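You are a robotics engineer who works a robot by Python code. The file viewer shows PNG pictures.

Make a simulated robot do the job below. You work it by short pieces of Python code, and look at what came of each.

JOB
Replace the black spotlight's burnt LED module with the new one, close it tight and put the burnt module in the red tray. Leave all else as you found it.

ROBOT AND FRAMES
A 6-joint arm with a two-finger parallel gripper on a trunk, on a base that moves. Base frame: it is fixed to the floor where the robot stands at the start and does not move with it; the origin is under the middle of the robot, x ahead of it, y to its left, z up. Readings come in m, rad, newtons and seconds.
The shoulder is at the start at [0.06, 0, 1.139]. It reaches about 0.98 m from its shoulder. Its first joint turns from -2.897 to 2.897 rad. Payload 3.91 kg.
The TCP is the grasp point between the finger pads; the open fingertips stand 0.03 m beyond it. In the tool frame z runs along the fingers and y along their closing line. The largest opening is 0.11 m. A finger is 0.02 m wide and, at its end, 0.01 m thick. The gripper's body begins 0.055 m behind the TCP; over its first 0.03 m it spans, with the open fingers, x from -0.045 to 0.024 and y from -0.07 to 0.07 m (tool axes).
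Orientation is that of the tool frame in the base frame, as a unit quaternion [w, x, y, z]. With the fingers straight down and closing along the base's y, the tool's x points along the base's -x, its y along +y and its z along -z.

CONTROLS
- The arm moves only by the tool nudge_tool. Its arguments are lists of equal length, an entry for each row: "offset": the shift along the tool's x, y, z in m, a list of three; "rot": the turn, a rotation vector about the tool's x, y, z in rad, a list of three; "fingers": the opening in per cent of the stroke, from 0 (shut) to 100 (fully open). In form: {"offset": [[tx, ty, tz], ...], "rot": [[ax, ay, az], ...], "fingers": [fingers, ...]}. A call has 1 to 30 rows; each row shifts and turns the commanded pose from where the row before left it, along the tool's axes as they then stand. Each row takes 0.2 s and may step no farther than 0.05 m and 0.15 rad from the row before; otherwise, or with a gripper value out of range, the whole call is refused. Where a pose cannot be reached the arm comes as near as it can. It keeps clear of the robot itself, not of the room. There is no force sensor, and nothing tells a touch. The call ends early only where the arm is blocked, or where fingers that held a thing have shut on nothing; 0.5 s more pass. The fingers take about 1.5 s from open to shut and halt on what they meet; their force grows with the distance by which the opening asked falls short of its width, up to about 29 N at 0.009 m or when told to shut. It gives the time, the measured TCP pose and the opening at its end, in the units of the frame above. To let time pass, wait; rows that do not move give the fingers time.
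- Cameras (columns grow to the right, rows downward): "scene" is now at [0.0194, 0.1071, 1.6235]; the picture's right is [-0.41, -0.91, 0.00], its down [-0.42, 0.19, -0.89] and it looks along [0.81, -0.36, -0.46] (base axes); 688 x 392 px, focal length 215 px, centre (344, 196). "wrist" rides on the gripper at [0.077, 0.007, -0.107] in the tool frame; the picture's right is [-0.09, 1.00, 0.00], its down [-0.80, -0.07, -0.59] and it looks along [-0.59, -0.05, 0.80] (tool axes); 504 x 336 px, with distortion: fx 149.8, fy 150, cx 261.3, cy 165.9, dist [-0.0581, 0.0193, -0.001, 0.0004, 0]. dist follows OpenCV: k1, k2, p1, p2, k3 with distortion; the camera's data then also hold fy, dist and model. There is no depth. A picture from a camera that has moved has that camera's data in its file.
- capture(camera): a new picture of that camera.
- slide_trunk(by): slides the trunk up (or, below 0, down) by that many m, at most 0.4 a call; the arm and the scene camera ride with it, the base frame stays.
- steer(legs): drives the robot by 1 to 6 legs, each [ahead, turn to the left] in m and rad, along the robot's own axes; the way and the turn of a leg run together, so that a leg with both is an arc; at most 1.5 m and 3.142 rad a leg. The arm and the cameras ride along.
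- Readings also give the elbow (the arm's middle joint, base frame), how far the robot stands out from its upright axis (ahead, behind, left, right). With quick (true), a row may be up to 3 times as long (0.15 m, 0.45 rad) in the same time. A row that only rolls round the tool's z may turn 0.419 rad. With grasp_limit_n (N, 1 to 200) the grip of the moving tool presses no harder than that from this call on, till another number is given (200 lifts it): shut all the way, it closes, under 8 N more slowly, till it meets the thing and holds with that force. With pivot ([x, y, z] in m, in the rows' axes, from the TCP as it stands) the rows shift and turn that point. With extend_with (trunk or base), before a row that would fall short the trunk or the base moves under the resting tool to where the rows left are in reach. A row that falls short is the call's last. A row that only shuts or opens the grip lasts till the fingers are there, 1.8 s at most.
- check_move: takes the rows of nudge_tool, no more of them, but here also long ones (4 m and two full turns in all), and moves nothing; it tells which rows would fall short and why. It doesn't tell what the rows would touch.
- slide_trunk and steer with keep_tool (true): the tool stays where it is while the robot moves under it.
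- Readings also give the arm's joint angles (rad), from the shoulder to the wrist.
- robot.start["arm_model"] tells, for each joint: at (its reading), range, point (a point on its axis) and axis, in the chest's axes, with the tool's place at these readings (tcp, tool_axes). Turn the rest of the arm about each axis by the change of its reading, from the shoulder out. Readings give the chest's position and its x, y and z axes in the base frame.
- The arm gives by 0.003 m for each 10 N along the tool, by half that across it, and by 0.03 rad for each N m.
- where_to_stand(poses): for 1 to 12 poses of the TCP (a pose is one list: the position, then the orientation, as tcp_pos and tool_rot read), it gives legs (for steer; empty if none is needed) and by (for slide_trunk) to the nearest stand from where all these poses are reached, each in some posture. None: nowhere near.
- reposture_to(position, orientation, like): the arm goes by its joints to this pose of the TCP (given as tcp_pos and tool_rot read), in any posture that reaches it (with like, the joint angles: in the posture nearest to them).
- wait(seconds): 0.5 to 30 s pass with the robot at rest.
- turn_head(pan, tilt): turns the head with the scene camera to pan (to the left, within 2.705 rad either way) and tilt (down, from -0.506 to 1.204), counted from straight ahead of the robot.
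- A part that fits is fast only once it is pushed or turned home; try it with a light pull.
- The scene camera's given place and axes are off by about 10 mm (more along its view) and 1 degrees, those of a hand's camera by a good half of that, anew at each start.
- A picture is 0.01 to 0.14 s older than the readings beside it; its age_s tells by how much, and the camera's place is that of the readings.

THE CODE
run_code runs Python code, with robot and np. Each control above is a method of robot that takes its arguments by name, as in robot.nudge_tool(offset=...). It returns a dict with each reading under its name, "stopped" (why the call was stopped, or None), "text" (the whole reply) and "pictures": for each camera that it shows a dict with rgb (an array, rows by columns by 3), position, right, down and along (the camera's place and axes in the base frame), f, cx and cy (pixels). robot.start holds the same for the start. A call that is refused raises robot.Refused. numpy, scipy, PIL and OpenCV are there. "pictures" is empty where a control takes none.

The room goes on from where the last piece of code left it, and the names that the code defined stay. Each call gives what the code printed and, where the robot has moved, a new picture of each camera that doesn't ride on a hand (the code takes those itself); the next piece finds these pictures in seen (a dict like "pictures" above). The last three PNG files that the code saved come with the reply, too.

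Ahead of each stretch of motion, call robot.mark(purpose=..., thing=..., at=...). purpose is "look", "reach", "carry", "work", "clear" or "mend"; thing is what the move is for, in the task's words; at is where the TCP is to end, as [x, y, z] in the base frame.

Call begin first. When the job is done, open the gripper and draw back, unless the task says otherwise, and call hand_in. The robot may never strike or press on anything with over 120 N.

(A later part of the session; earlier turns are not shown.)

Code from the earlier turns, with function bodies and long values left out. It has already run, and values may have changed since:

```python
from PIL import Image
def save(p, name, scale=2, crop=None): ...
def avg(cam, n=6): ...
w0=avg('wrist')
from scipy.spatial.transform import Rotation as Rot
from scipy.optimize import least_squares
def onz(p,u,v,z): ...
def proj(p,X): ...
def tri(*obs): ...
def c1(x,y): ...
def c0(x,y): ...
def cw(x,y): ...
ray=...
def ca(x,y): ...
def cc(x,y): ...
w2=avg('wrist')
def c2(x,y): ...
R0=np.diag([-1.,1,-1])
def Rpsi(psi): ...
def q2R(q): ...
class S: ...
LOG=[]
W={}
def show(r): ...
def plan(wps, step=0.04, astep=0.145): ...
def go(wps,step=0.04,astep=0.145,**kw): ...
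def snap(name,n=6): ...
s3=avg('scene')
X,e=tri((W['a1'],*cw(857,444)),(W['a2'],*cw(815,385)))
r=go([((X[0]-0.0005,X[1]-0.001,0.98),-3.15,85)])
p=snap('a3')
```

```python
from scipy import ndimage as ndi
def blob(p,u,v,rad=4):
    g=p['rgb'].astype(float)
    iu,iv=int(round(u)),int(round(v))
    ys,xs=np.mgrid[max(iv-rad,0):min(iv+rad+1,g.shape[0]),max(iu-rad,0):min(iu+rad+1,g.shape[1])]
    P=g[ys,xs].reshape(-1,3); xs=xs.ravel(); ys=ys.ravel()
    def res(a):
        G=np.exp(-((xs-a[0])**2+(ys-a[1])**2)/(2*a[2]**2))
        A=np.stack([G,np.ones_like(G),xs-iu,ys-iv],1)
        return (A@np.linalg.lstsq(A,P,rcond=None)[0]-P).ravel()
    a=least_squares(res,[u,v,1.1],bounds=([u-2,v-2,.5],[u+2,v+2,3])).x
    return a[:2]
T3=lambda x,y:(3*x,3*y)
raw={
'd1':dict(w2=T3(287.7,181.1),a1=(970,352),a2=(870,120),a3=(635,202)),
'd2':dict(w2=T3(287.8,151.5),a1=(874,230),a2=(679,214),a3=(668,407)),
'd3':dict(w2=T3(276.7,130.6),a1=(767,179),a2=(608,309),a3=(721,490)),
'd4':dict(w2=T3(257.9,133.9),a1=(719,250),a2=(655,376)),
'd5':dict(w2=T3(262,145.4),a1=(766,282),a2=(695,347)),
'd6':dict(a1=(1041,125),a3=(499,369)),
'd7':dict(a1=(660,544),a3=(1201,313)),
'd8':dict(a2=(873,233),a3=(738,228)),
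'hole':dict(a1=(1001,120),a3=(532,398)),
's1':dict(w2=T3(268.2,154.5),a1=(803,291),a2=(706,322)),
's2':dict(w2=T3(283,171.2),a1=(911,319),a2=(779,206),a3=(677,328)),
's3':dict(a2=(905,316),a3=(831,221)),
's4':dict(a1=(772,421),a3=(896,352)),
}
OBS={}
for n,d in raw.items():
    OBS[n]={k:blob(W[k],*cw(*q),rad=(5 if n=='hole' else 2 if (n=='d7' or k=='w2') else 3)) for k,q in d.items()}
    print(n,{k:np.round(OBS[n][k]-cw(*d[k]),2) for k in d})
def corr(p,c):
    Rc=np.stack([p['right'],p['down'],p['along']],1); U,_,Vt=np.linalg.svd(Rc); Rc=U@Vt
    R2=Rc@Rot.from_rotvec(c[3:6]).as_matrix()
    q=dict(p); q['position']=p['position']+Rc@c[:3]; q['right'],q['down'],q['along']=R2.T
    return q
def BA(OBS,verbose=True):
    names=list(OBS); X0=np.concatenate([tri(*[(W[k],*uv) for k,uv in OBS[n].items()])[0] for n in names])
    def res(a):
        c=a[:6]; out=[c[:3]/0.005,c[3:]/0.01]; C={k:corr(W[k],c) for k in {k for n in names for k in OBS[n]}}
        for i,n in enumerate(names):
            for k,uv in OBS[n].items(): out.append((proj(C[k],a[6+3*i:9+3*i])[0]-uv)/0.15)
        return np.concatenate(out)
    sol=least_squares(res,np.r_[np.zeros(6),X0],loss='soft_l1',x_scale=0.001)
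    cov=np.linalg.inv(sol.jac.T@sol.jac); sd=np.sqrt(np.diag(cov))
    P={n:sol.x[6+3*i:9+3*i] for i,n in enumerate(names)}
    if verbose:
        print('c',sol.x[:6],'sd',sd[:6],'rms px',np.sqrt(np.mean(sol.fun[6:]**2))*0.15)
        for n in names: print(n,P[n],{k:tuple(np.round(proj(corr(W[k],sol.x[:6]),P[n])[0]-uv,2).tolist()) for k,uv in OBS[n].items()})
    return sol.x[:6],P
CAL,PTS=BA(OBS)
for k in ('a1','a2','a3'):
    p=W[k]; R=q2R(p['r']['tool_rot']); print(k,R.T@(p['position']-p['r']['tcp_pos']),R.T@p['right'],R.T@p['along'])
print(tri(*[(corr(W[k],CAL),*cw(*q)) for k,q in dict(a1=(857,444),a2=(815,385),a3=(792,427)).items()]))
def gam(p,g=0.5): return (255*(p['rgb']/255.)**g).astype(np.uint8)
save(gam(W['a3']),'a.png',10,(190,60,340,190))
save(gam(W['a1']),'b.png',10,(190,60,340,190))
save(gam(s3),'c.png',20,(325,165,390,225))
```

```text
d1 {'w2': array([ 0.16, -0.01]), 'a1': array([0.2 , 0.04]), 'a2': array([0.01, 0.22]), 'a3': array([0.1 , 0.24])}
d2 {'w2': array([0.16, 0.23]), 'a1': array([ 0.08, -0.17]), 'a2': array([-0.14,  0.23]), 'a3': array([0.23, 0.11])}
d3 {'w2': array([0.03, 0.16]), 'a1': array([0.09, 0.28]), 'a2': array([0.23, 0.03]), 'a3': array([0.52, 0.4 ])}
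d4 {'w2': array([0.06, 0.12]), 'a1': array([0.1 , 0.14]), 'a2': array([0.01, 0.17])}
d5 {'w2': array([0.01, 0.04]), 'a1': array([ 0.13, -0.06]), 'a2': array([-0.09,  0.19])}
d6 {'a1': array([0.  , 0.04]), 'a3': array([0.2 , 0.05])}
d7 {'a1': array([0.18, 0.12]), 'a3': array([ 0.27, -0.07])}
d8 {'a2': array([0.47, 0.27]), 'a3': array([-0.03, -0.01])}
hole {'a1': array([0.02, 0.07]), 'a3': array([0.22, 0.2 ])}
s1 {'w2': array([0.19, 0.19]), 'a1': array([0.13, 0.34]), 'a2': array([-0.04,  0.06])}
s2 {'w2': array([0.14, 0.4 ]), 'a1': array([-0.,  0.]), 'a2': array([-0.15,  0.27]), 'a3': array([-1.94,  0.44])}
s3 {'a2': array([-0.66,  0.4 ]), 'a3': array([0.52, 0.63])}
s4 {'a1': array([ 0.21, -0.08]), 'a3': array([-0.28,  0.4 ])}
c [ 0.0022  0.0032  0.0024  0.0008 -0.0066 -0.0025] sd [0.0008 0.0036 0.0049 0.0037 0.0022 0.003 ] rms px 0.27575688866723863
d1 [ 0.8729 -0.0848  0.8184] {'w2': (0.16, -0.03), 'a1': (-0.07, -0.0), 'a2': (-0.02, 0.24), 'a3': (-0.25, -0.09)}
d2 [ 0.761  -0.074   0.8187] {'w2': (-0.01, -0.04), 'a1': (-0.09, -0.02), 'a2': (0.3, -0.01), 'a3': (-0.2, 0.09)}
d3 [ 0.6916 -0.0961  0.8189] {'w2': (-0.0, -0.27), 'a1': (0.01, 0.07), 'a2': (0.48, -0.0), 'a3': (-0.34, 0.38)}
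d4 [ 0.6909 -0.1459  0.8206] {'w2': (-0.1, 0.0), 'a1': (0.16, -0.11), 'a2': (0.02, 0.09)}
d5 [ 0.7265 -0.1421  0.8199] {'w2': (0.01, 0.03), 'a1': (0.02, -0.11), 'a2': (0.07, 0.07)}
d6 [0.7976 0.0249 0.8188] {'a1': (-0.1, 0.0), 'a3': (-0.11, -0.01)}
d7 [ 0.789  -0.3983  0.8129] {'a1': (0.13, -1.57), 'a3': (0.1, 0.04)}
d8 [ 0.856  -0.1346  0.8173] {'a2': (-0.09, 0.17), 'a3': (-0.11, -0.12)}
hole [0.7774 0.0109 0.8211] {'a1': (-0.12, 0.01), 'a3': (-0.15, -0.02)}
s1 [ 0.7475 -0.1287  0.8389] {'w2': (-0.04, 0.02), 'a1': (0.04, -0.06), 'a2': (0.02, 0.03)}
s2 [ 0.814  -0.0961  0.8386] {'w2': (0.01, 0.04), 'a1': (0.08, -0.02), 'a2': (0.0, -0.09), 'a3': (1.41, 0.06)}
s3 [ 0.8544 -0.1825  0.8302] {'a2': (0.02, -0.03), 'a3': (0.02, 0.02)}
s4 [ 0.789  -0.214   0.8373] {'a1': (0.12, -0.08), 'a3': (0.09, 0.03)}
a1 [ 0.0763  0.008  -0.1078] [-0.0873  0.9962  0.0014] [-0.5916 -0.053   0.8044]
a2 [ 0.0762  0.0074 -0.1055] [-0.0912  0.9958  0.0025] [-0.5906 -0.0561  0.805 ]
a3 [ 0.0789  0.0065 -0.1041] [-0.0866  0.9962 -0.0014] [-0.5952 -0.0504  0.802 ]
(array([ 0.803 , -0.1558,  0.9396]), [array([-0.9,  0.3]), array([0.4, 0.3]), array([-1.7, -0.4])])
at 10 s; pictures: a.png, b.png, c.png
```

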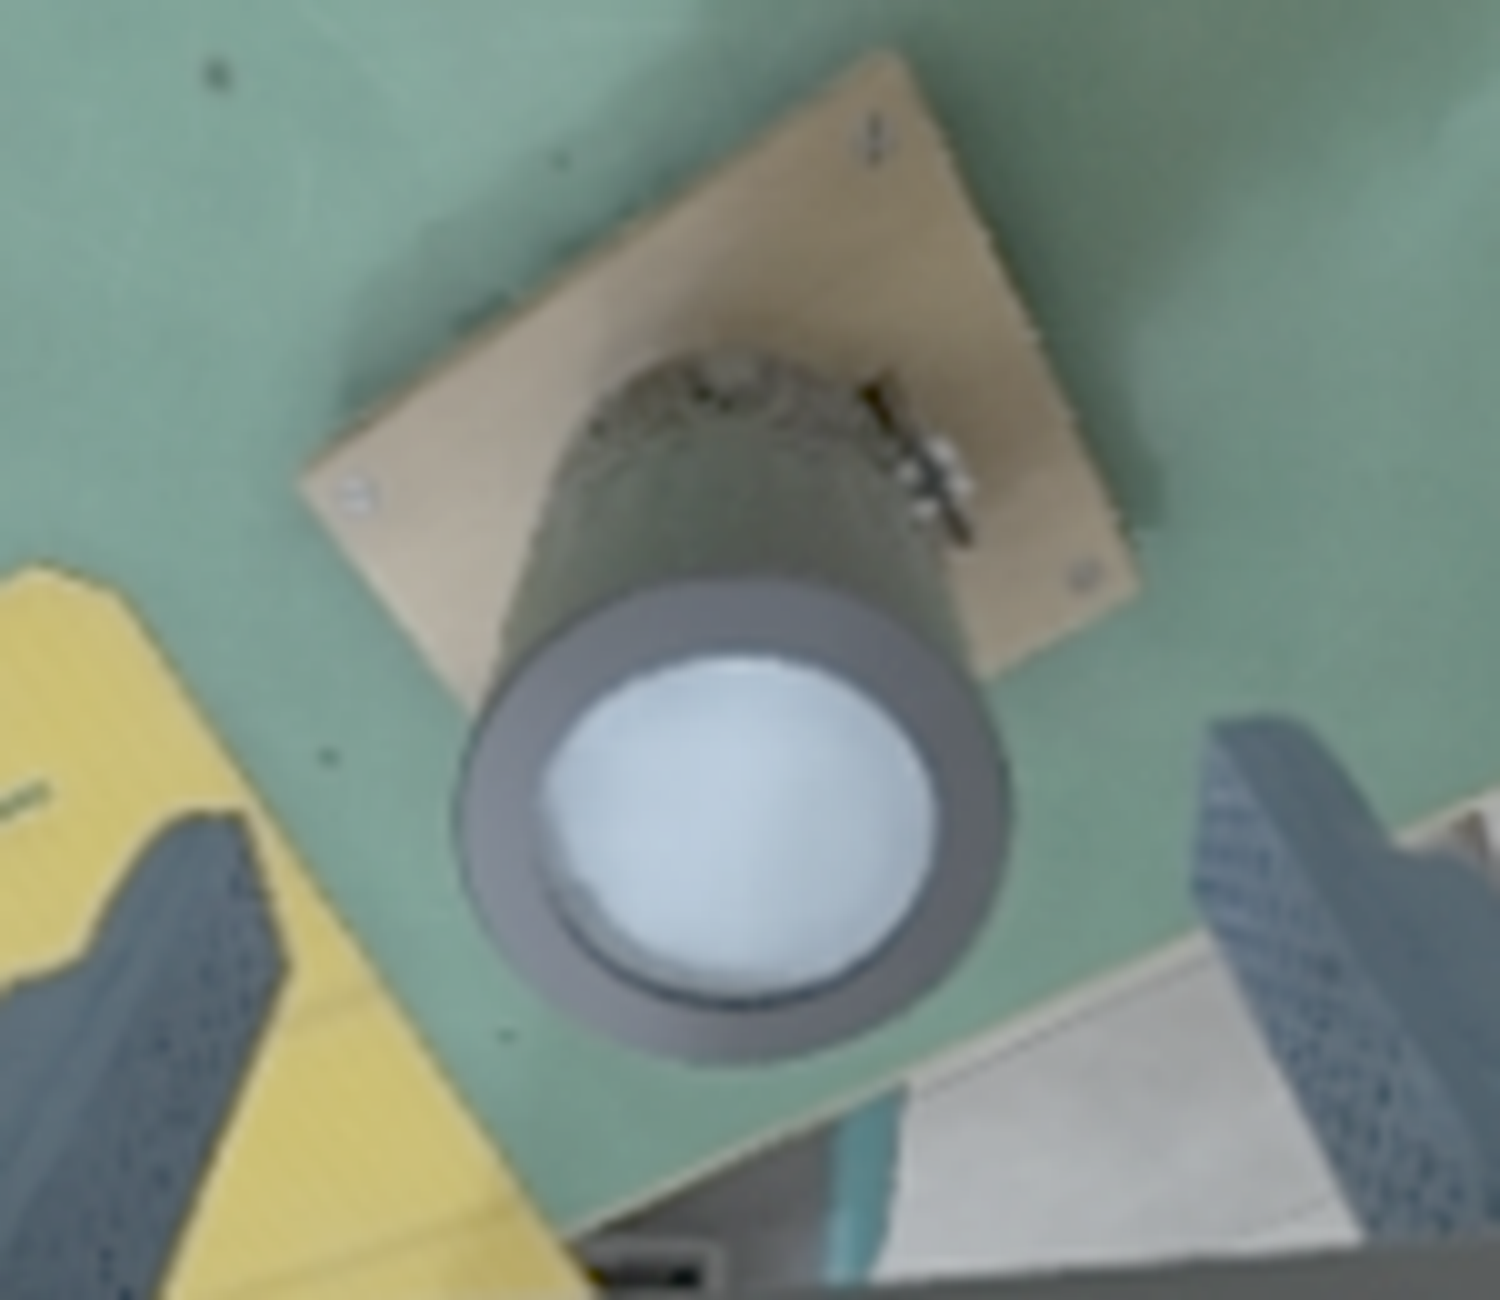

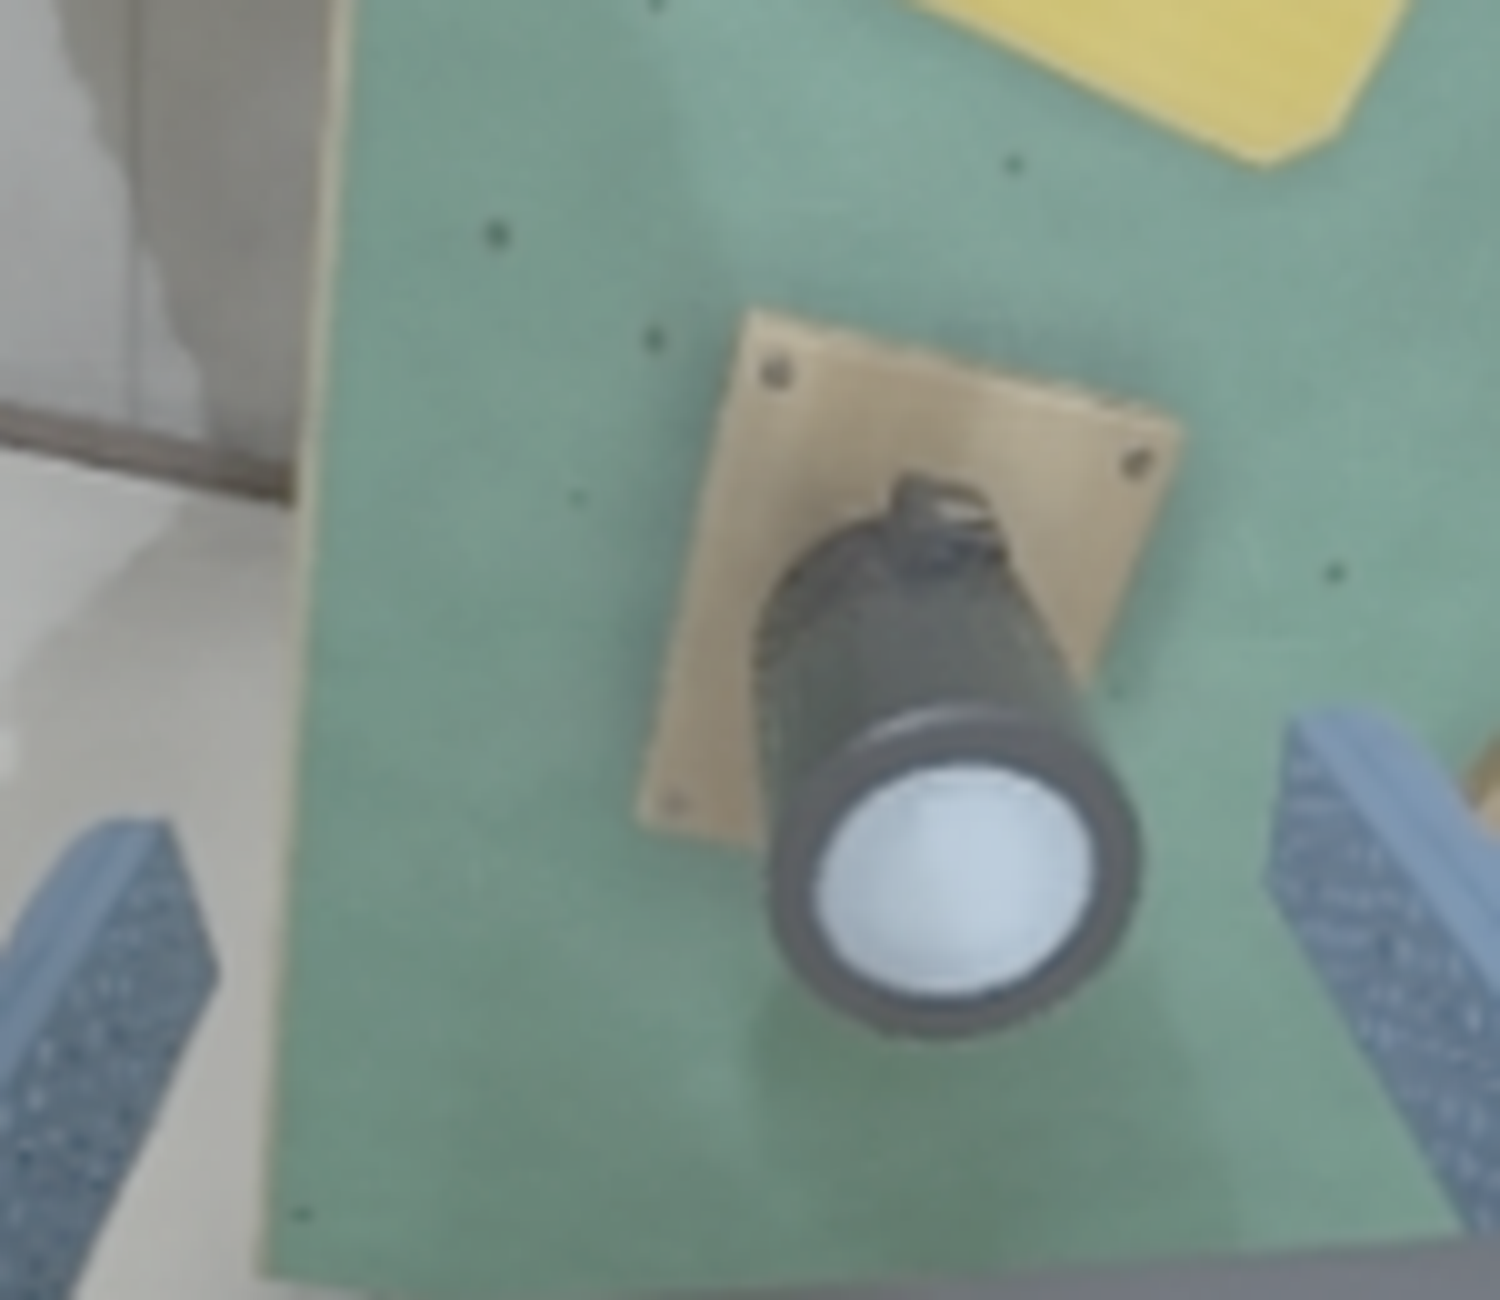

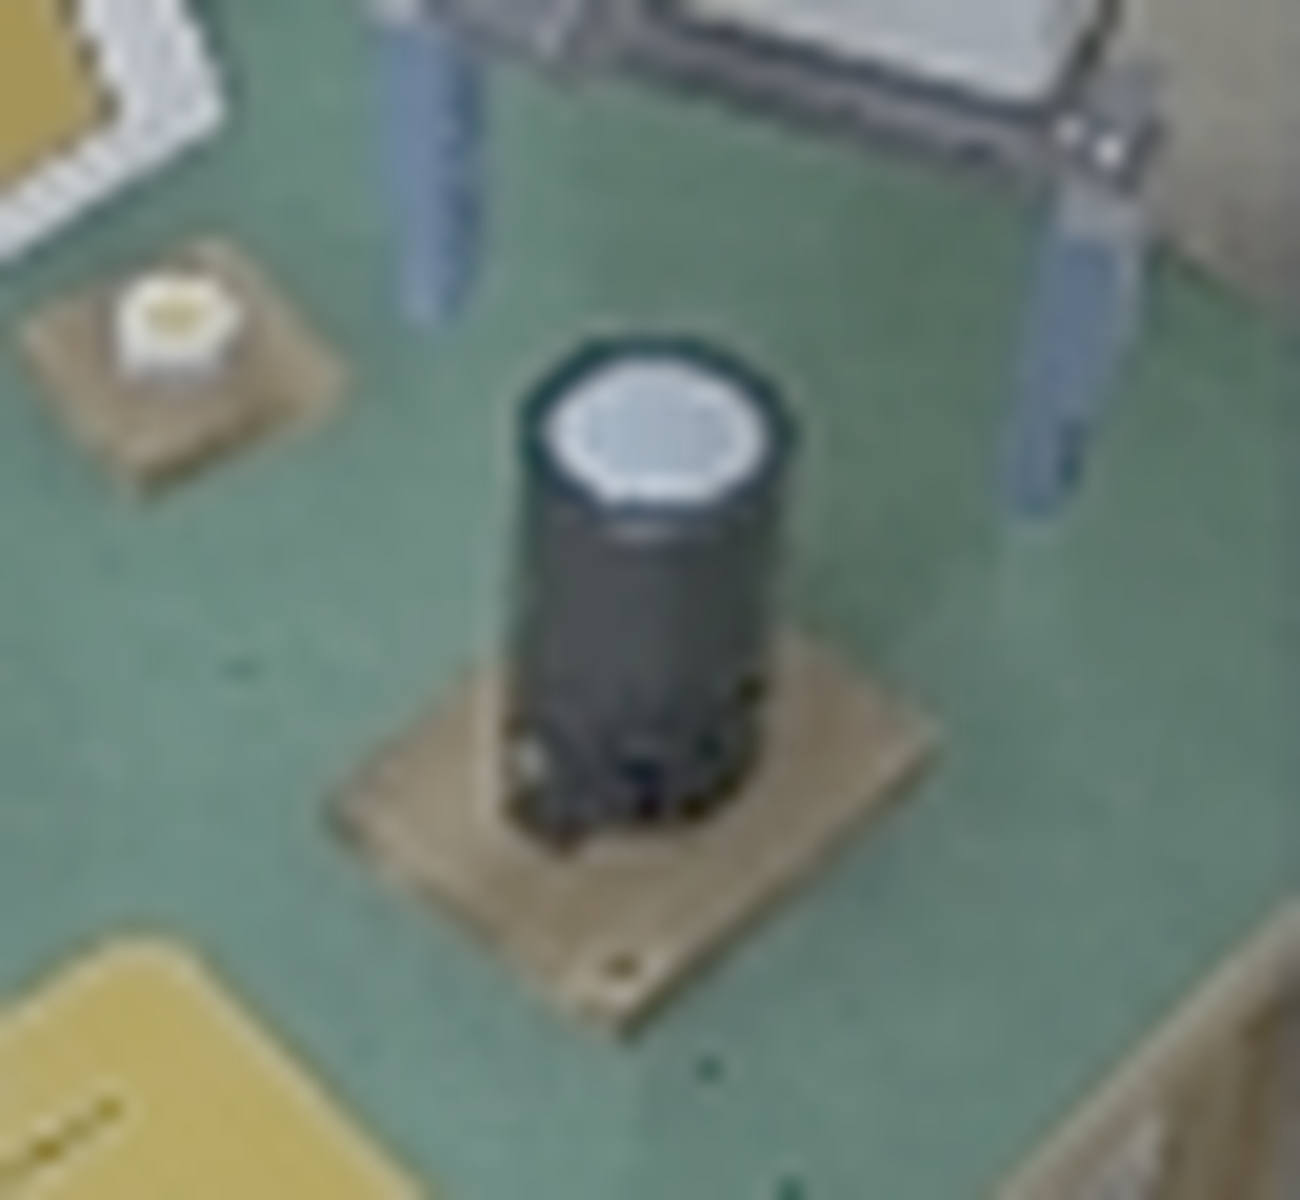

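```python
AM=robot.start['arm_model']
def FK(r):
    q=np.array(r['joint angles']); p=np.array(AM['tcp']); R=np.array(AM['tool_axes']).T
    for i in range(6,-1,-1):
        ax=np.array(AM['axis'][i])
        if np.linalg.norm(ax)<.5: continue
        Q=Rot.from_rotvec(ax/np.linalg.norm(ax)*(q[i]-AM['at'][i])).as_matrix(); o=np.array(AM['point'][i])
        p=o+Q@(p-o); R=Q@R
    C=np.array(r['chest axes']).T
    return np.array(r['chest position'])+C@p, C@R
for k,p in W.items():
    t,R=FK(p['r']); print(k,'fk',t,'read',p['r']['tcp_pos'],'cam in fk',R.T@(p['position']-t),R.T@p['right'],R.T@p['along'], p.get('cmd'))
def circ(c,r,th): return np.stack([c[0]+r*np.cos(th),c[1]+r*np.sin(th),np.full_like(th,c[2])],1)
def edges(p,c,r,th,rng=2.5,thr=6,sign=0,chan=None):
    img=p['rgb'].astype(float)
    if chan is not None: img=(img@np.array(chan,float))[...,None]
    a=proj(p,circ(c,r,th)); t=proj(p,circ(c,r,th+1e-3))-a; n=np.stack([t[:,1],-t[:,0]],1); n/=np.linalg.norm(n,axis=1)[:,None]
    o=proj(p,circ(c,r*1.01,th))-a; n*=np.sign((n*o).sum(1))[:,None]
    s=np.arange(-rng-.5,rng+.51,0.1); out=[]
    co=[ndi.spline_filter(img[...,j],3) for j in range(img.shape[2])]
    for ai,ni in zip(a,n):
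        q=ai+s[:,None]*ni
        if q.min()<1 or q[:,0].max()>img.shape[1]-2 or q[:,1].max()>img.shape[0]-2: continue
        v=np.stack([ndi.map_coordinates(cj,[q[:,1],q[:,0]],order=3,prefilter=False) for cj in co],1)
        d=v[10:]-v[:-10]; g=np.linalg.norm(d,axis=1) if sign==0 else sign*d.mean(1)
        i=np.argmax(g)
        if g[i]>thr and 0<i<len(g)-1: out.append(q[i+5])
    return np.array(out).reshape(-1,2)
def cdist(p,c,r,E):
    th=np.linspace(0,2*np.pi,181); a=proj(p,circ(c,r,th)); t=a[1:]-a[:-1]; t/=np.linalg.norm(t,axis=1)[:,None]; m=(a[1:]+a[:-1])/2
    i=np.argmin(((E[:,None]-m[None])**2).sum(2),1); d=E-m[i]
    return d[:,0]*t[i,1]-d[:,1]*t[i,0]
def arc(p,c,a0,a1,n=40):
    # angles relative to the direction towards the camera (0 near side, pi far side), degrees
    b=np.arctan2(p['position'][1]-c[1],p['position'][0]-c[0]); return b+np.radians(np.linspace(a0,a1,n))
from PIL import ImageDraw
def overlay(p,name,crop,sc,circles=(),pts=(),g=1.0,lines=()):
    im=Image.fromarray(gam(p,g)).crop(crop); im=im.resize((im.width*sc,im.height*sc),Image.BICUBIC); d=ImageDraw.Draw(im)
    f=lambda a:(np.atleast_2d(a)+.5-crop[:2])*sc
    cols=['red','yellow','cyan','magenta','lime','orange']
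    for i,(c,r) in enumerate(circles):
        for q in f(proj(p,circ(c,r,np.linspace(0,2*np.pi,73)))): d.ellipse([q[0]-1.5,q[1]-1.5,q[0]+1.5,q[1]+1.5],fill=cols[i%6])
    for P in pts:
        for q in f(P): d.ellipse([q[0]-3,q[1]-3,q[0]+3,q[1]+3],outline='red')
    for i,L in enumerate(lines):
        d.line([tuple(q) for q in f(proj(p,L))],fill=cols[i%6])
    im.save(name)
c0_=np.array([0.803,-0.1558,0.9396])
RIM={}
for k in ('a1','a2','a3'):
    p=corr(W[k],CAL); c=c0_.copy(); rr=0.0305
    for it in range(3):
        E=edges(p,c,rr,arc(p,c,85,275,40),rng=2.5 if it==0 else 1.5)
        E2=edges(p,c,0.0215,arc(p,c,-80,80,30),rng=2.5 if it==0 else 1.5)
        a=least_squares(lambda a:np.r_[cdist(p,[a[0],a[1],c[2]],a[2],E),cdist(p,[a[0],a[1],c[2]],a[3],E2)],[c[0],c[1],rr,0.0215],loss='soft_l1',f_scale=.2,x_scale=.001)
        c[:2]=a.x[:2]; rr=a.x[2]
    RIM[k]=(E,E2); print(k,a.x,np.std(a.fun))
overlay(p,'a.png',(190,60,340,190),10,[(c,rr),(c,a.x[3])],[E,E2],0.5)
```

```text
w2 fk [ 0.6033 -0.1165  1.0779] read [0.6032, -0.1171, 1.0784] cam in fk [ 0.0761  0.0064 -0.1074] [-0.0892  0.9961  0.0003] [-0.5922 -0.0532  0.8041] (array([ 0.6032, -0.1171,  1.0784]), -0.111)
w0 fk [ 0.4083 -0.065   1.0788] read [0.4091, -0.0644, 1.0785] cam in fk [ 0.0748  0.0068 -0.1067] [-0.0879  0.9961  0.    ] [-0.5917 -0.0522  0.8045] None
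a1 fk [ 0.7458 -0.1441  1.0407] read [0.7454, -0.1444, 1.0414] cam in fk [ 0.0765  0.0074 -0.1085] [-0.0879  0.9962  0.0006] [-0.5922 -0.0527  0.804 ] (array([ 0.745, -0.145,  1.04 ]), -0.8)
a2 fk [ 0.7901 -0.1509  1.0087] read [0.7912, -0.15, 1.0109] cam in fk [ 0.0776  0.0077 -0.1077] [-0.0889  0.9961  0.0002] [-0.5919 -0.053   0.8042] (array([ 0.79 , -0.152,  1.01 ]), -1.95)
a3 fk [ 0.8026 -0.1535  0.9788] read [0.8026, -0.1544, 0.9793] cam in fk [ 0.0786  0.0076 -0.1048] [-0.0881  0.9961 -0.0005] [-0.5927 -0.0519  0.8037] (array([ 0.8027, -0.1543,  0.98  ]), -3.15)
a1 [ 0.8045 -0.1557  0.0299  0.0213] 0.18840469462228646
a2 [ 0.8022 -0.157   0.0303  0.0211] 0.24049027020647945
a3 [ 0.8    -0.1567  0.0301  0.0211] 0.243550124639823
at 10 s; pictures: a.png
```

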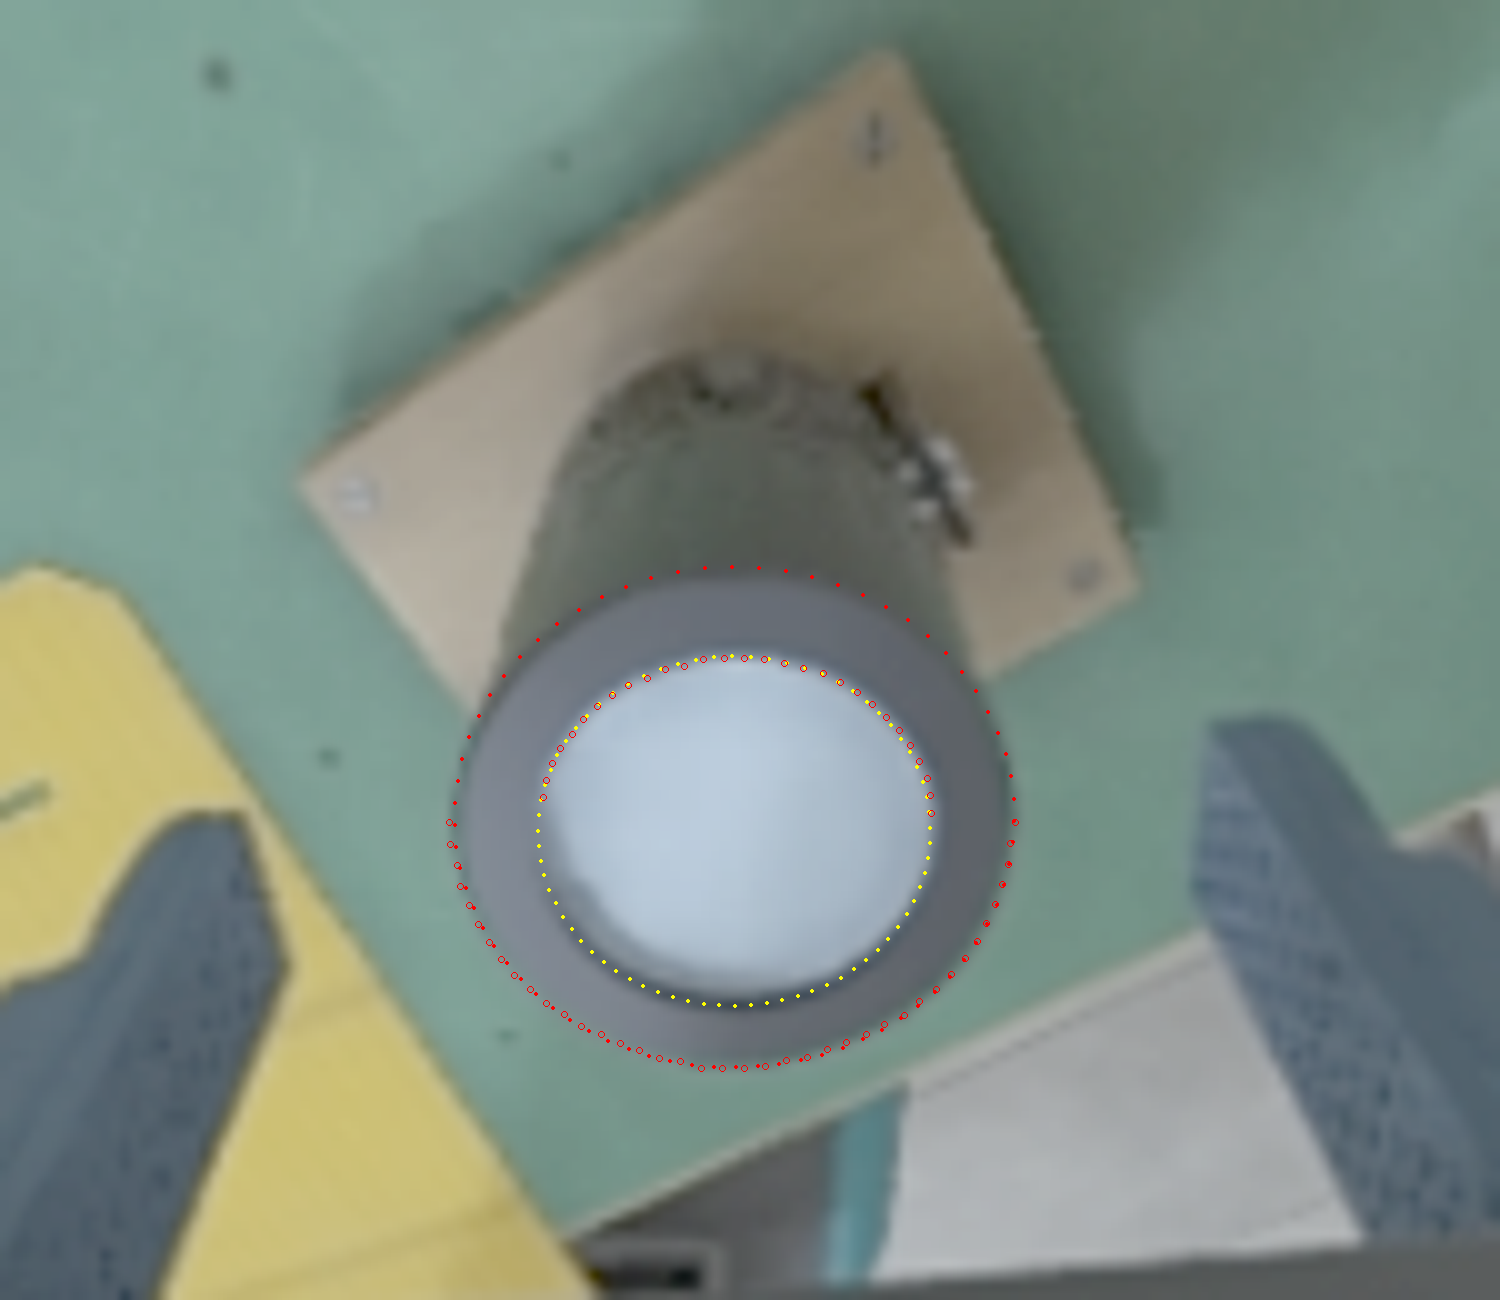

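```python
M0t=np.array([0.077,0.007,-0.107]); _r=np.array([-0.0884,0.9961,0]); _a=np.array([-0.5921,-0.0526,0.8041]); _a/=np.linalg.norm(_a); _r-=_a*(_r@_a); _r/=np.linalg.norm(_r)
M0R=np.stack([_r,np.cross(_a,_r),_a],1)
def cam_at(p,t,R,c):
    q=dict(p); q['position']=t+R@(M0t+c[:3]); q['right'],q['down'],q['along']=(R@M0R@Rot.from_rotvec(c[3:6]).as_matrix()).T; q['t']=t; q['R']=R
    return q
def cz(x,y): return np.array([190+x/10-.5,60+y/10-.5])
FING=[(0.0939,-1,1,cz(245,810)),(0.0939,-1,-1,cz(291,965)),(0.0939,1,1,cz(1208,718)),(0.0939,1,-1,cz(1190,888)),
      (0.1103,-1,1,cz(168,817)),(0.1103,-1,-1,cz(222,972)),(0.1103,1,1,cz(1288,711)),(0.1103,1,-1,cz(1262,880))]
OBS['s2']['a3']=cz(355,495); OBS['s3']['a3']=cz(873,140); OBS['s4']['a3']=cz(1083,575)
OBS['s3'].pop('a2',None); OBS.pop('s3')
CIRC={'rim':dict(x0=[0.803,-0.156,0.9396,0.030,0.0211],obs={k:RIM[k] for k in RIM})}
DP={}
def BA2(verbose=True):
    global CAL2
    views=sorted({k for n in OBS for k in OBS[n]}|{k for n in CIRC for k in CIRC[n]['obs']}); names=list(OBS); fk={k:FK(W[k]['r']) for k in views}
    x0=[np.zeros(6),[0.009,0.819,0.838]]+[np.zeros(6)]*len(views)+[PTS[n] for n in names]+[CIRC[n]['x0'] for n in CIRC]
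    idx=np.cumsum([0]+[len(x) for x in x0])
    def un(a):
        L=[a[idx[i]:idx[i+1]] for i in range(len(x0))]; nv=len(views)
        return L[0],L[1],dict(zip(views,L[2:2+nv])),dict(zip(names,L[2+nv:])),dict(zip(CIRC,L[2+nv+len(names):]))
    def res(a):
        c,m,dp,P,Ci=un(a); out=[c[:3]/0.004,c[3:]/0.01,[(m[0]-0.01)/0.002]]
        C={k:cam_at(W[k],fk[k][0]+dp[k][:3],Rot.from_rotvec(dp[k][3:]).as_matrix()@fk[k][1],c) for k in views}
        for k in views: out+= [dp[k][:3]/0.0005,dp[k][3:]/0.001]
        for n in names:
            for k,uv in OBS[n].items(): out.append((proj(C[k],P[n])[0]-uv)/(0.15 if n[0]=='d' else 0.25))
            if n[0]=='d': out.append([(P[n][2]-m[1])/0.0001])
            if n[0]=='s': out.append([(P[n][2]-m[2])/0.0001])
        for n in CIRC:
            for k,Es in CIRC[n]['obs'].items():
                for j,E in enumerate(Es):
                    if len(E): out.append(cdist(C[k],Ci[n][:3],Ci[n][3+j],E)/0.5)
        C0=cam_at(W['a1'],np.zeros(3),np.eye(3),c)
        for o,sy,sx,uv in FING: out.append((proj(C0,[sx*m[0],sy*o/2,0.03])[0]-uv)/0.4)
        return np.concatenate(out)
    sol=least_squares(res,np.concatenate(x0),loss='soft_l1',f_scale=2,x_scale=0.001)
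    sd=np.sqrt(np.diag(np.linalg.inv(sol.jac.T@sol.jac)))
    c,m,dp,P,Ci=un(sol.x); sc,sm,_,_,sC=un(sd); CAL2=c; DP.update(dp); PTS.update(P)
    print('c',c,'sd',sc,'m',m,sm); print('circ',Ci,sC); print('fing',np.round(sol.fun[-2*len(FING):]*.4,2))
    if verbose:
        for k in views: print(k,dp[k]*1000)
        for n in names: print(n,P[n],{k:tuple(np.round(proj(V(k),P[n])[0]-uv,2).tolist()) for k,uv in OBS[n].items()})
    return Ci
def V(k):
    t,R=FK(W[k]['r']); d=DP.get(k,np.zeros(6))
    return cam_at(W[k],t+d[:3],Rot.from_rotvec(d[3:]).as_matrix()@R,CAL2)
Ci=BA2()
```

```text
c [-0.0048 -0.0012  0.0029 -0.0015 -0.0023  0.0108] sd [0.0004 0.0003 0.0004 0.002  0.0017 0.0021] m [0.0093 0.8207 0.8395] [0.0002 0.0011 0.0011]
circ {'rim': array([ 0.7999, -0.155 ,  0.9428,  0.0292,  0.0205])} {'rim': array([0.0003, 0.0004, 0.0006, 0.0002, 0.0001])}
fing [ 0.16 -0.13  0.45  0.06 -0.55  0.17 -0.35 -0.   -0.07 -0.03 -0.07  0.03  0.    0.13  0.4   0.12]
a1 [-0.3216  0.4068 -0.1008 -0.      0.6447  0.3774]
a2 [-0.3093  0.5305  0.1655  0.1244 -0.5224 -0.1778]
a3 [ 0.227  -0.8709 -0.171  -0.208   0.3089 -0.2627]
w2 [ 0.4111 -0.1921  0.1062 -0.2332 -0.3195  0.0673]
d1 [ 0.8708 -0.0864  0.8207] {'w2': (0.06, -0.09), 'a1': (-0.08, -0.03), 'a2': (0.02, -0.01), 'a3': (0.01, -0.04)}
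d2 [ 0.7607 -0.0749  0.8207] {'w2': (-0.08, 0.06), 'a1': (-0.06, -0.04), 'a2': (0.02, -0.14), 'a3': (0.08, 0.03)}
d3 [ 0.6922 -0.096   0.8207] {'w2': (0.04, 0.02), 'a1': (-0.02, 0.02), 'a2': (0.06, 0.04), 'a3': (-0.09, 0.08)}
d4 [ 0.691  -0.1453  0.8207] {'w2': (-0.07, 0.05), 'a1': (0.03, -0.07), 'a2': (0.0, 0.02)}
d5 [ 0.7261 -0.1418  0.8207] {'w2': (0.03, 0.09), 'a1': (-0.05, -0.05), 'a2': (0.02, 0.01)}
d6 [0.7978 0.0224 0.8207] {'a1': (-0.08, 0.02), 'a3': (-0.11, 0.02)}
d7 [ 0.7863 -0.3923  0.8207] {'a1': (0.04, -0.08), 'a3': (0.04, 0.01)}
d8 [ 0.8538 -0.1351  0.8207] {'a2': (-0.04, 0.01), 'a3': (-0.0, -0.03)}
hole [0.7778 0.0087 0.8229] {'a1': (-0.04, 0.0), 'a3': (-0.04, -0.0)}
s1 [ 0.7468 -0.1288  0.8395] {'w2': (0.0, -0.02), 'a1': (0.02, -0.04), 'a2': (0.04, 0.02)}
s2 [ 0.8127 -0.0972  0.8395] {'w2': (-0.04, -0.12), 'a1': (0.09, -0.06), 'a2': (0.13, -0.2), 'a3': (0.26, 0.12)}
s4 [ 0.787  -0.2124  0.8395] {'a1': (0.23, 0.05), 'a3': (0.08, 0.15)}
at 10 s; pictures: none, as the robot has not moved
```

```python
def show(r):
    t,R=FK(r); e=Rot.from_matrix(R@S.R.T).as_rotvec()
    print('t',r['time'],'cmd',S.p,'fk',t,'err mm',np.round((t-S.p)*1000,1),'read err',np.round((np.array(r['tcp_pos'])-S.p)*1000,1),'rot err',np.round(e,4),'psi %.3f'%S.psi,'open',r['opening'],'j',r['joint angles'],'stop',r['stopped'])
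show(S.last)
AX=np.array([0.7999,-0.155])
r=go([((0.7998,-0.1556,0.931),None,75)],step=0.017)
p=snap('a4'); 
def fitc(k,c,spec,fixr=None,fixz=True,rng=2.5,name=None,crop=(190,70,340,200),g=0.6):
    # spec: list of (radius, a0, a1[, dz]); fits the centre (and the radii, or the height if the radii are fixed)
    p=V(k) if isinstance(k,str) else k; c=np.array(c,float); rs=np.array([s[0] for s in spec]); dz=[np.array([0,0,s[3] if len(s)>3 else 0]) for s in spec]
    for it in range(4):
        Es=[edges(p,c+d,r_,arc(p,c,s[1],s[2],max(8,int((s[2]-s[1])/5))),rng=rng if it==0 else min(rng,1.3)) for r_,s,d in zip(rs,spec,dz)]
        def un(a): return np.array([a[0],a[1],c[2] if fixz else a[2]]), (rs if fixr else a[3:])
        def res(a):
            cc_,rr_=un(a); return np.concatenate([cdist(p,cc_+d,r_,E) for r_,E,d in zip(rr_,Es,dz) if len(E)])
        a=least_squares(res,np.r_[c,rs],loss='soft_l1',f_scale=.2,x_scale=.001); c,rs=un(a.x)
    if name: overlay(p,name,crop,int(1500/(crop[2]-crop[0])),[(c+d,r_) for r_,d in zip(rs,dz)],Es,g)
    print('fit',c,'r',rs,'in tool mm',np.round(p['R'].T@(c-p['t'])*1000,2),'rms %.2f'%np.std(a.fun),[len(E) for E in Es])
    return c,rs,Es
BEZ=[(0.0292,110,250),(0.0205,-80,80)]
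c,rs,Es=fitc('a4',[*AX,0.9428],[(0.0292,-70,70),(0.0205,-80,80)],fixr=True,name='a.png')
```

```text
t 10.3 cmd [ 0.8027 -0.1543  0.98  ] fk [ 0.8026 -0.1535  0.9788] err mm [-0.1  0.8 -1.2] read err [-0.1 -0.1 -0.7] rot err [ 0.0034  0.0049 -0.002 ] psi -3.150 open 0.0939 j [0.145, 0.668, 0.0, 1.723, 0.003, 0.756, 2.894] stop None
t 11.4 cmd [ 0.7998 -0.1556  0.931 ] fk [ 0.8012 -0.1549  0.9294] err mm [ 1.4  0.7 -1.6] read err [ 0.  -0.4 -1.4] rot err [ 0.0001 -0.0038 -0.0024] psi -3.150 open 0.083 j [0.148, 0.749, 0.0, 1.74, 0.002, 0.649, 2.892] stop None
fit [ 0.8005 -0.1542  0.9428] r [0.0292 0.0205] in tool mm [ -0.58  -0.76 -13.44] rms 0.34 [18, 32]
at 11 s; pictures: scene, a.png
```

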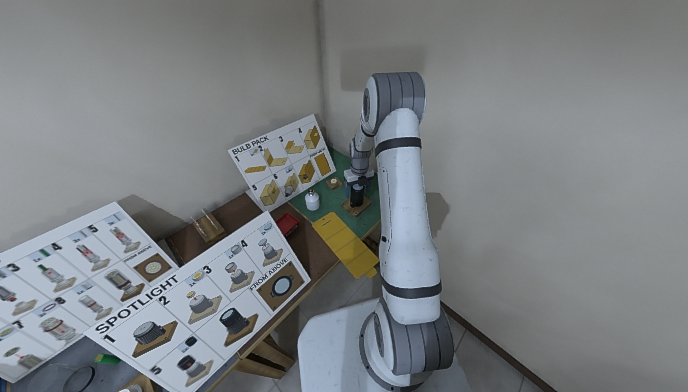

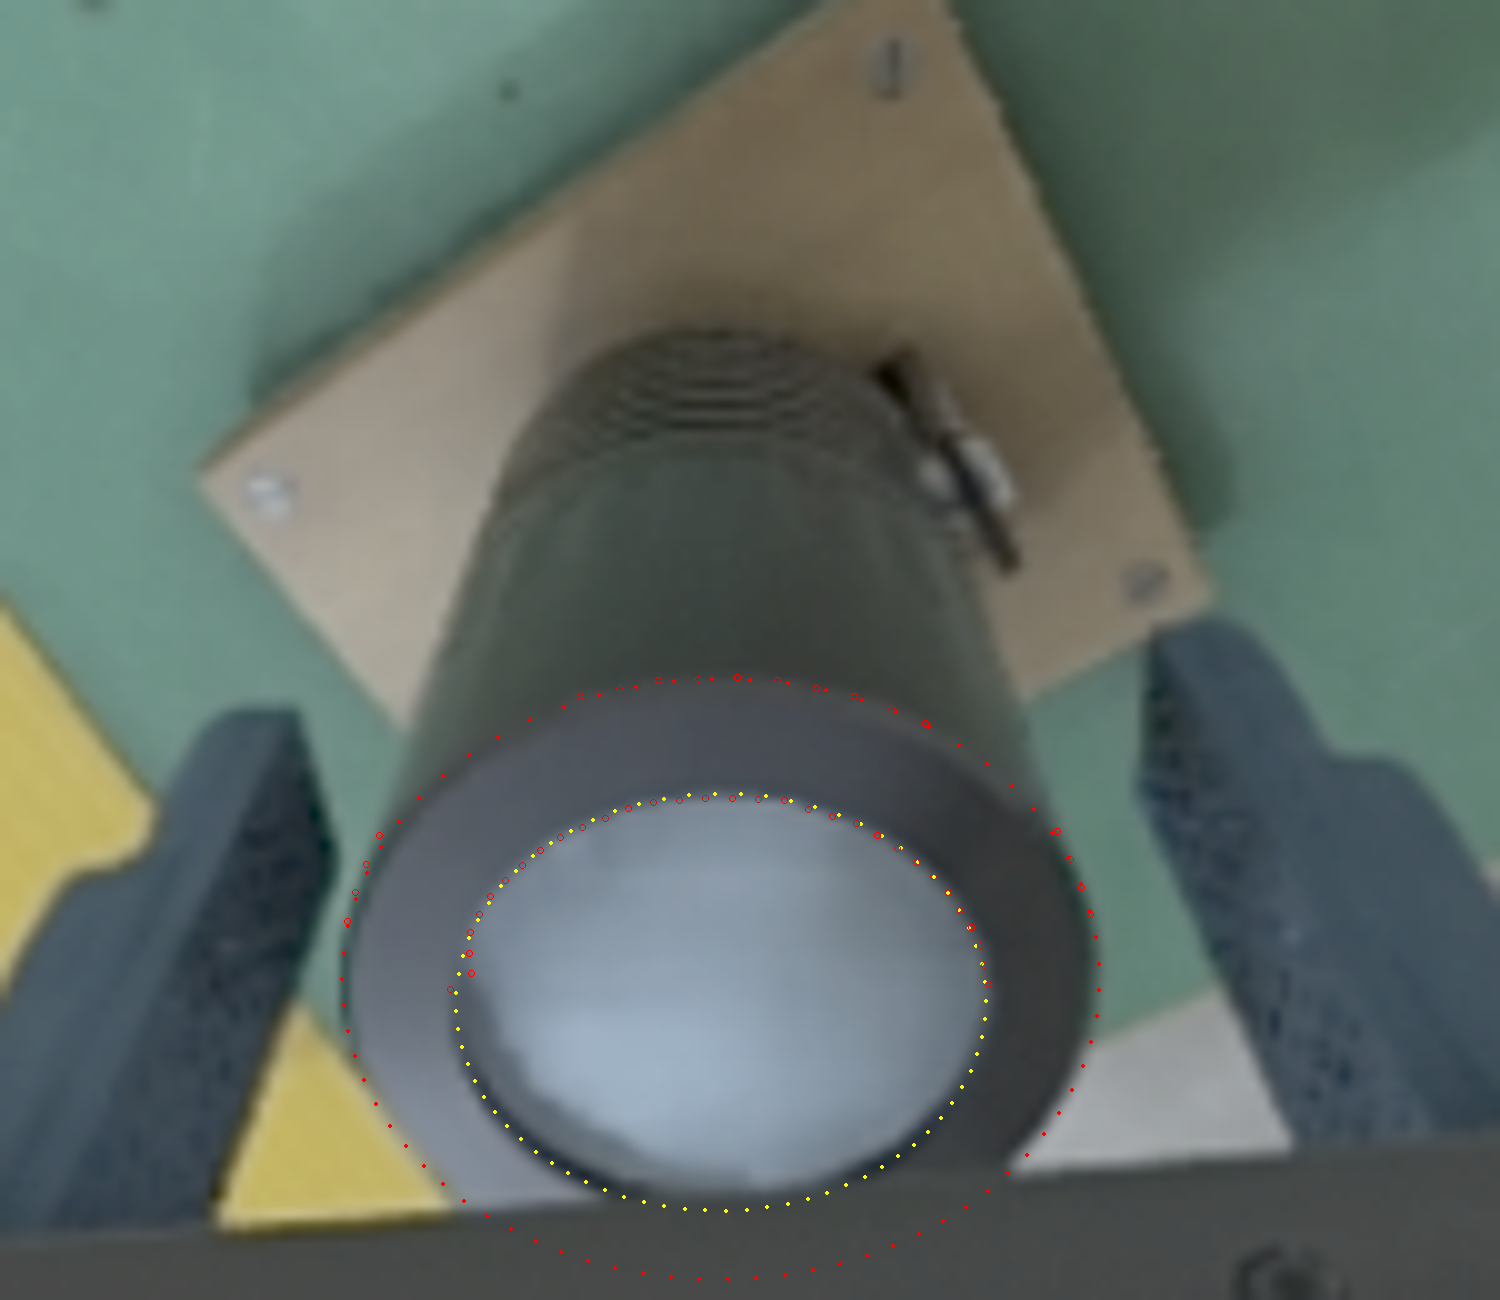

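```python
def oncyl(p,u,v,c,r):
    o,d=ray(p,u,v); oc=o[:2]-c[:2]; A=d[:2]@d[:2]; B=oc@d[:2]; C=oc@oc-r*r; t=(-B-np.sqrt(B*B-A*C))/A; return o+t*d
print('bezel bottom',oncyl(V('a4'),261,113.5,AX,0.0292),'sink bottom',oncyl(V('a4'),261,102.3,AX,0.0292))
r=go([((0.7993,-0.1554,0.931),None,60),(None,None,0)])
snap('g0')
robot.mark(purpose='work', thing="black spotlight's bezel (unscrew)", at=[0.7993,-0.1554,0.933])
r=go([((0.7993,-0.1554,0.9313),-2.28,0)])
snap('g1')
for k in ('g0','g1'): fitc(k,[*AX,0.9428],[(0.0205,-60,60)],fixr=True)
def side(keys,name,crop=(200,80,330,200),sc=6,g=0.5):
    ims=[Image.fromarray(gam(W[k],g)).crop(crop) for k in keys]; ims=[i.resize((i.width*sc,i.height*sc),Image.BICUBIC) for i in ims]
    Image.fromarray(np.hstack([np.array(i) for i in ims])).save(name)
side(['g0','g1'],'a.png')
```

```text
bezel bottom [ 0.829  -0.157   0.8894] sink bottom [ 0.829  -0.1571  0.8456]
t 12.8 cmd [ 0.7993 -0.1554  0.931 ] fk [ 0.7996 -0.1546  0.9294] err mm [ 0.3  0.8 -1.6] read err [ 0.   0.7 -0.7] rot err [ 0.0007 -0.0019 -0.0044] psi -3.150 open 0.0593 j [0.148, 0.747, 0.0, 1.744, 0.002, 0.649, 2.894] stop None
t 14.4 cmd [ 0.7993 -0.1554  0.9313] fk [ 0.8008 -0.1554  0.9308] err mm [ 1.5 -0.  -0.5] read err [ 1.6  0.6 -2. ] rot err [ 0.0018 -0.0039  0.0042] psi -2.280 open 0.0593 j [0.15, 0.745, 0.0, 1.742, 0.005, 0.651, 2.011] stop None
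fit [ 0.8    -0.1548  0.9428] r [0.0205] in tool mm [  0.45   0.16 -13.36] rms 0.10 [24]
fit [ 0.8006 -0.1561  0.9428] r [0.0205] in tool mm [ -0.57   0.38 -11.97] rms 0.22 [24]
at 14 s; pictures: scene, a.png
```

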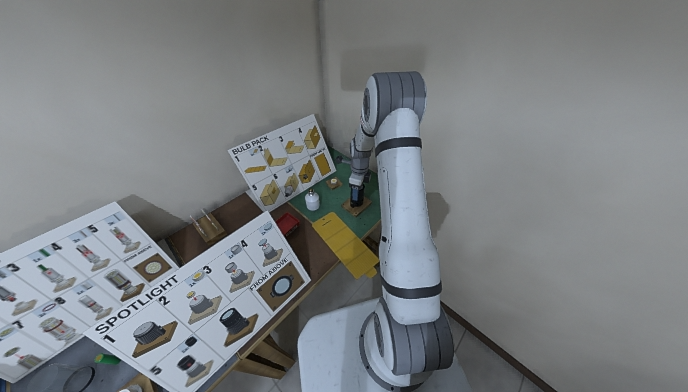

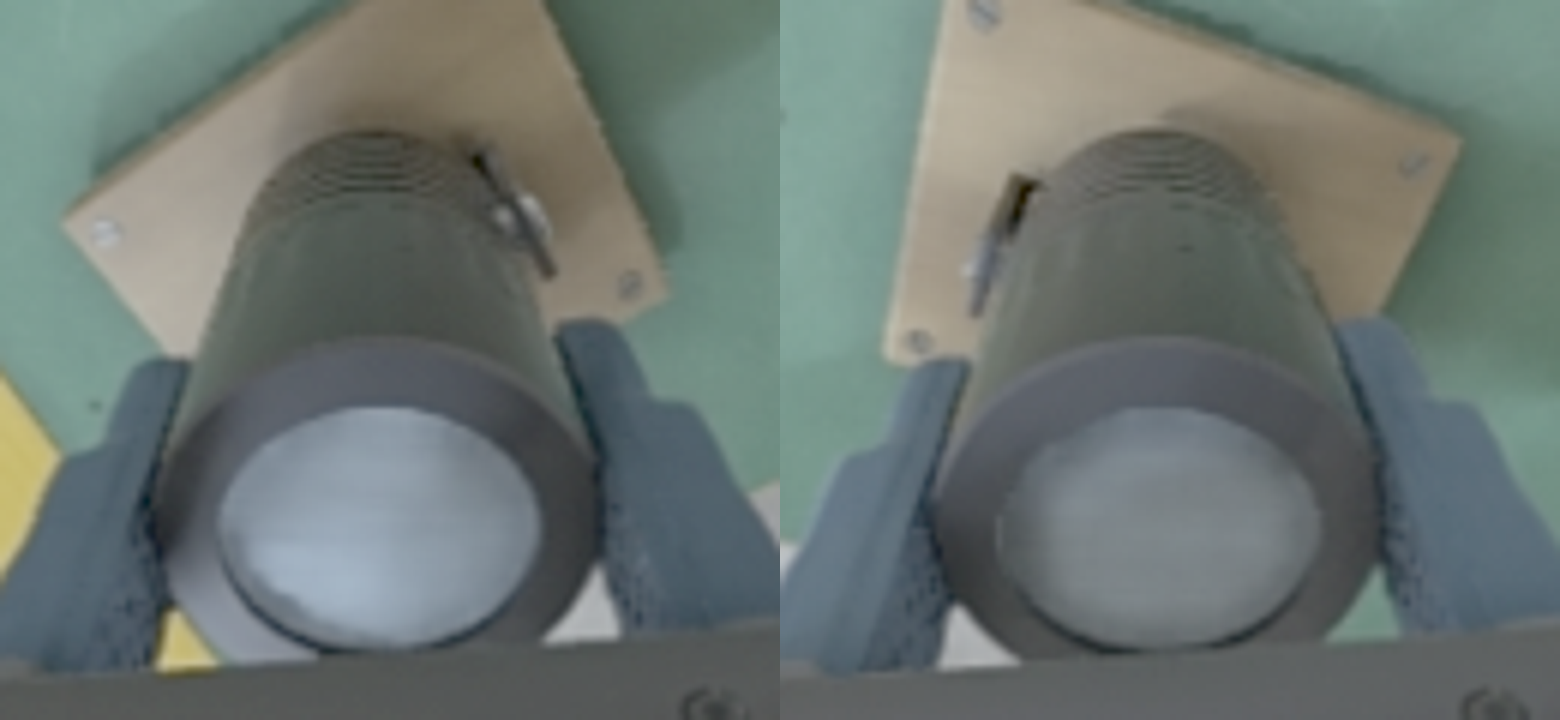

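```python
r=go([((0.7993,-0.1554,0.9328),0.2,0)],astep=0.148)
snap('g2')
def pnp(k,verbose=True,rad=3,extra=None):
    # refine the tool pose of a view on the mat's specks
    p=V(k); t0,R0_=FK(W[k]['r']); obs={}
    for n,X in PTS.items():
        if n[0]!='d': continue
        if (X-p['position'])@p['along']<0.03: continue
        uv=proj(p,X)[0]
        if not(5<uv[0]<498 and 5<uv[1]<185): continue
        iu,iv=np.round(uv).astype(int); P=p['rgb'][iv-4:iv+5,iu-4:iu+5].astype(float)
        ring=np.r_[P[0],P[-1],P[:,0],P[:,-1]]
        if (ring[:,1]-ring[:,0]).min()<8 or (ring[:,1]-ring[:,2]).min()<3 or ring[:,1].std()>5 or ring[:,1].mean()-P[2:7,2:7,1].min()<5: continue
        obs[n]=blob(p,*uv,rad=4)
    return obs
for k in ('a4','g0','g1','g2'):
    o=pnp(k); print(k,{n:np.round(o[n]-proj(V(k),PTS[n])[0],2) for n in o})
side(['g1','g2'],'a.png'); save(W['g1'],'b.png',3)
```

```text
t 18.1 cmd [ 0.7993 -0.1554  0.9328] fk [ 0.8016 -0.1549  0.9335] err mm [2.3 0.5 0.7] read err [ 1.4  0.1 -1.2] rot err [-0.0017  0.0005  0.0048] psi 0.200 open 0.0593 j [0.147, 0.745, 0.0, 1.738, -0.002, 0.658, -0.461] stop None
a4 {'d1': array([-1.  , -0.41]), 'd6': array([-0.39, -0.32])}
g0 {'d1': array([0.03, 0.31]), 'd6': array([ 0.47, -0.12]), 'd7': array([-0.83, -0.15])}
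g1 {'d1': array([ 0.81, -0.82]), 'd2': array([ 0.67, -0.18])}
g2 {'d2': array([0.22, 1.5 ]), 'd6': array([0.41, 1.19])}
at 18 s; pictures: scene, a.png, b.png
```

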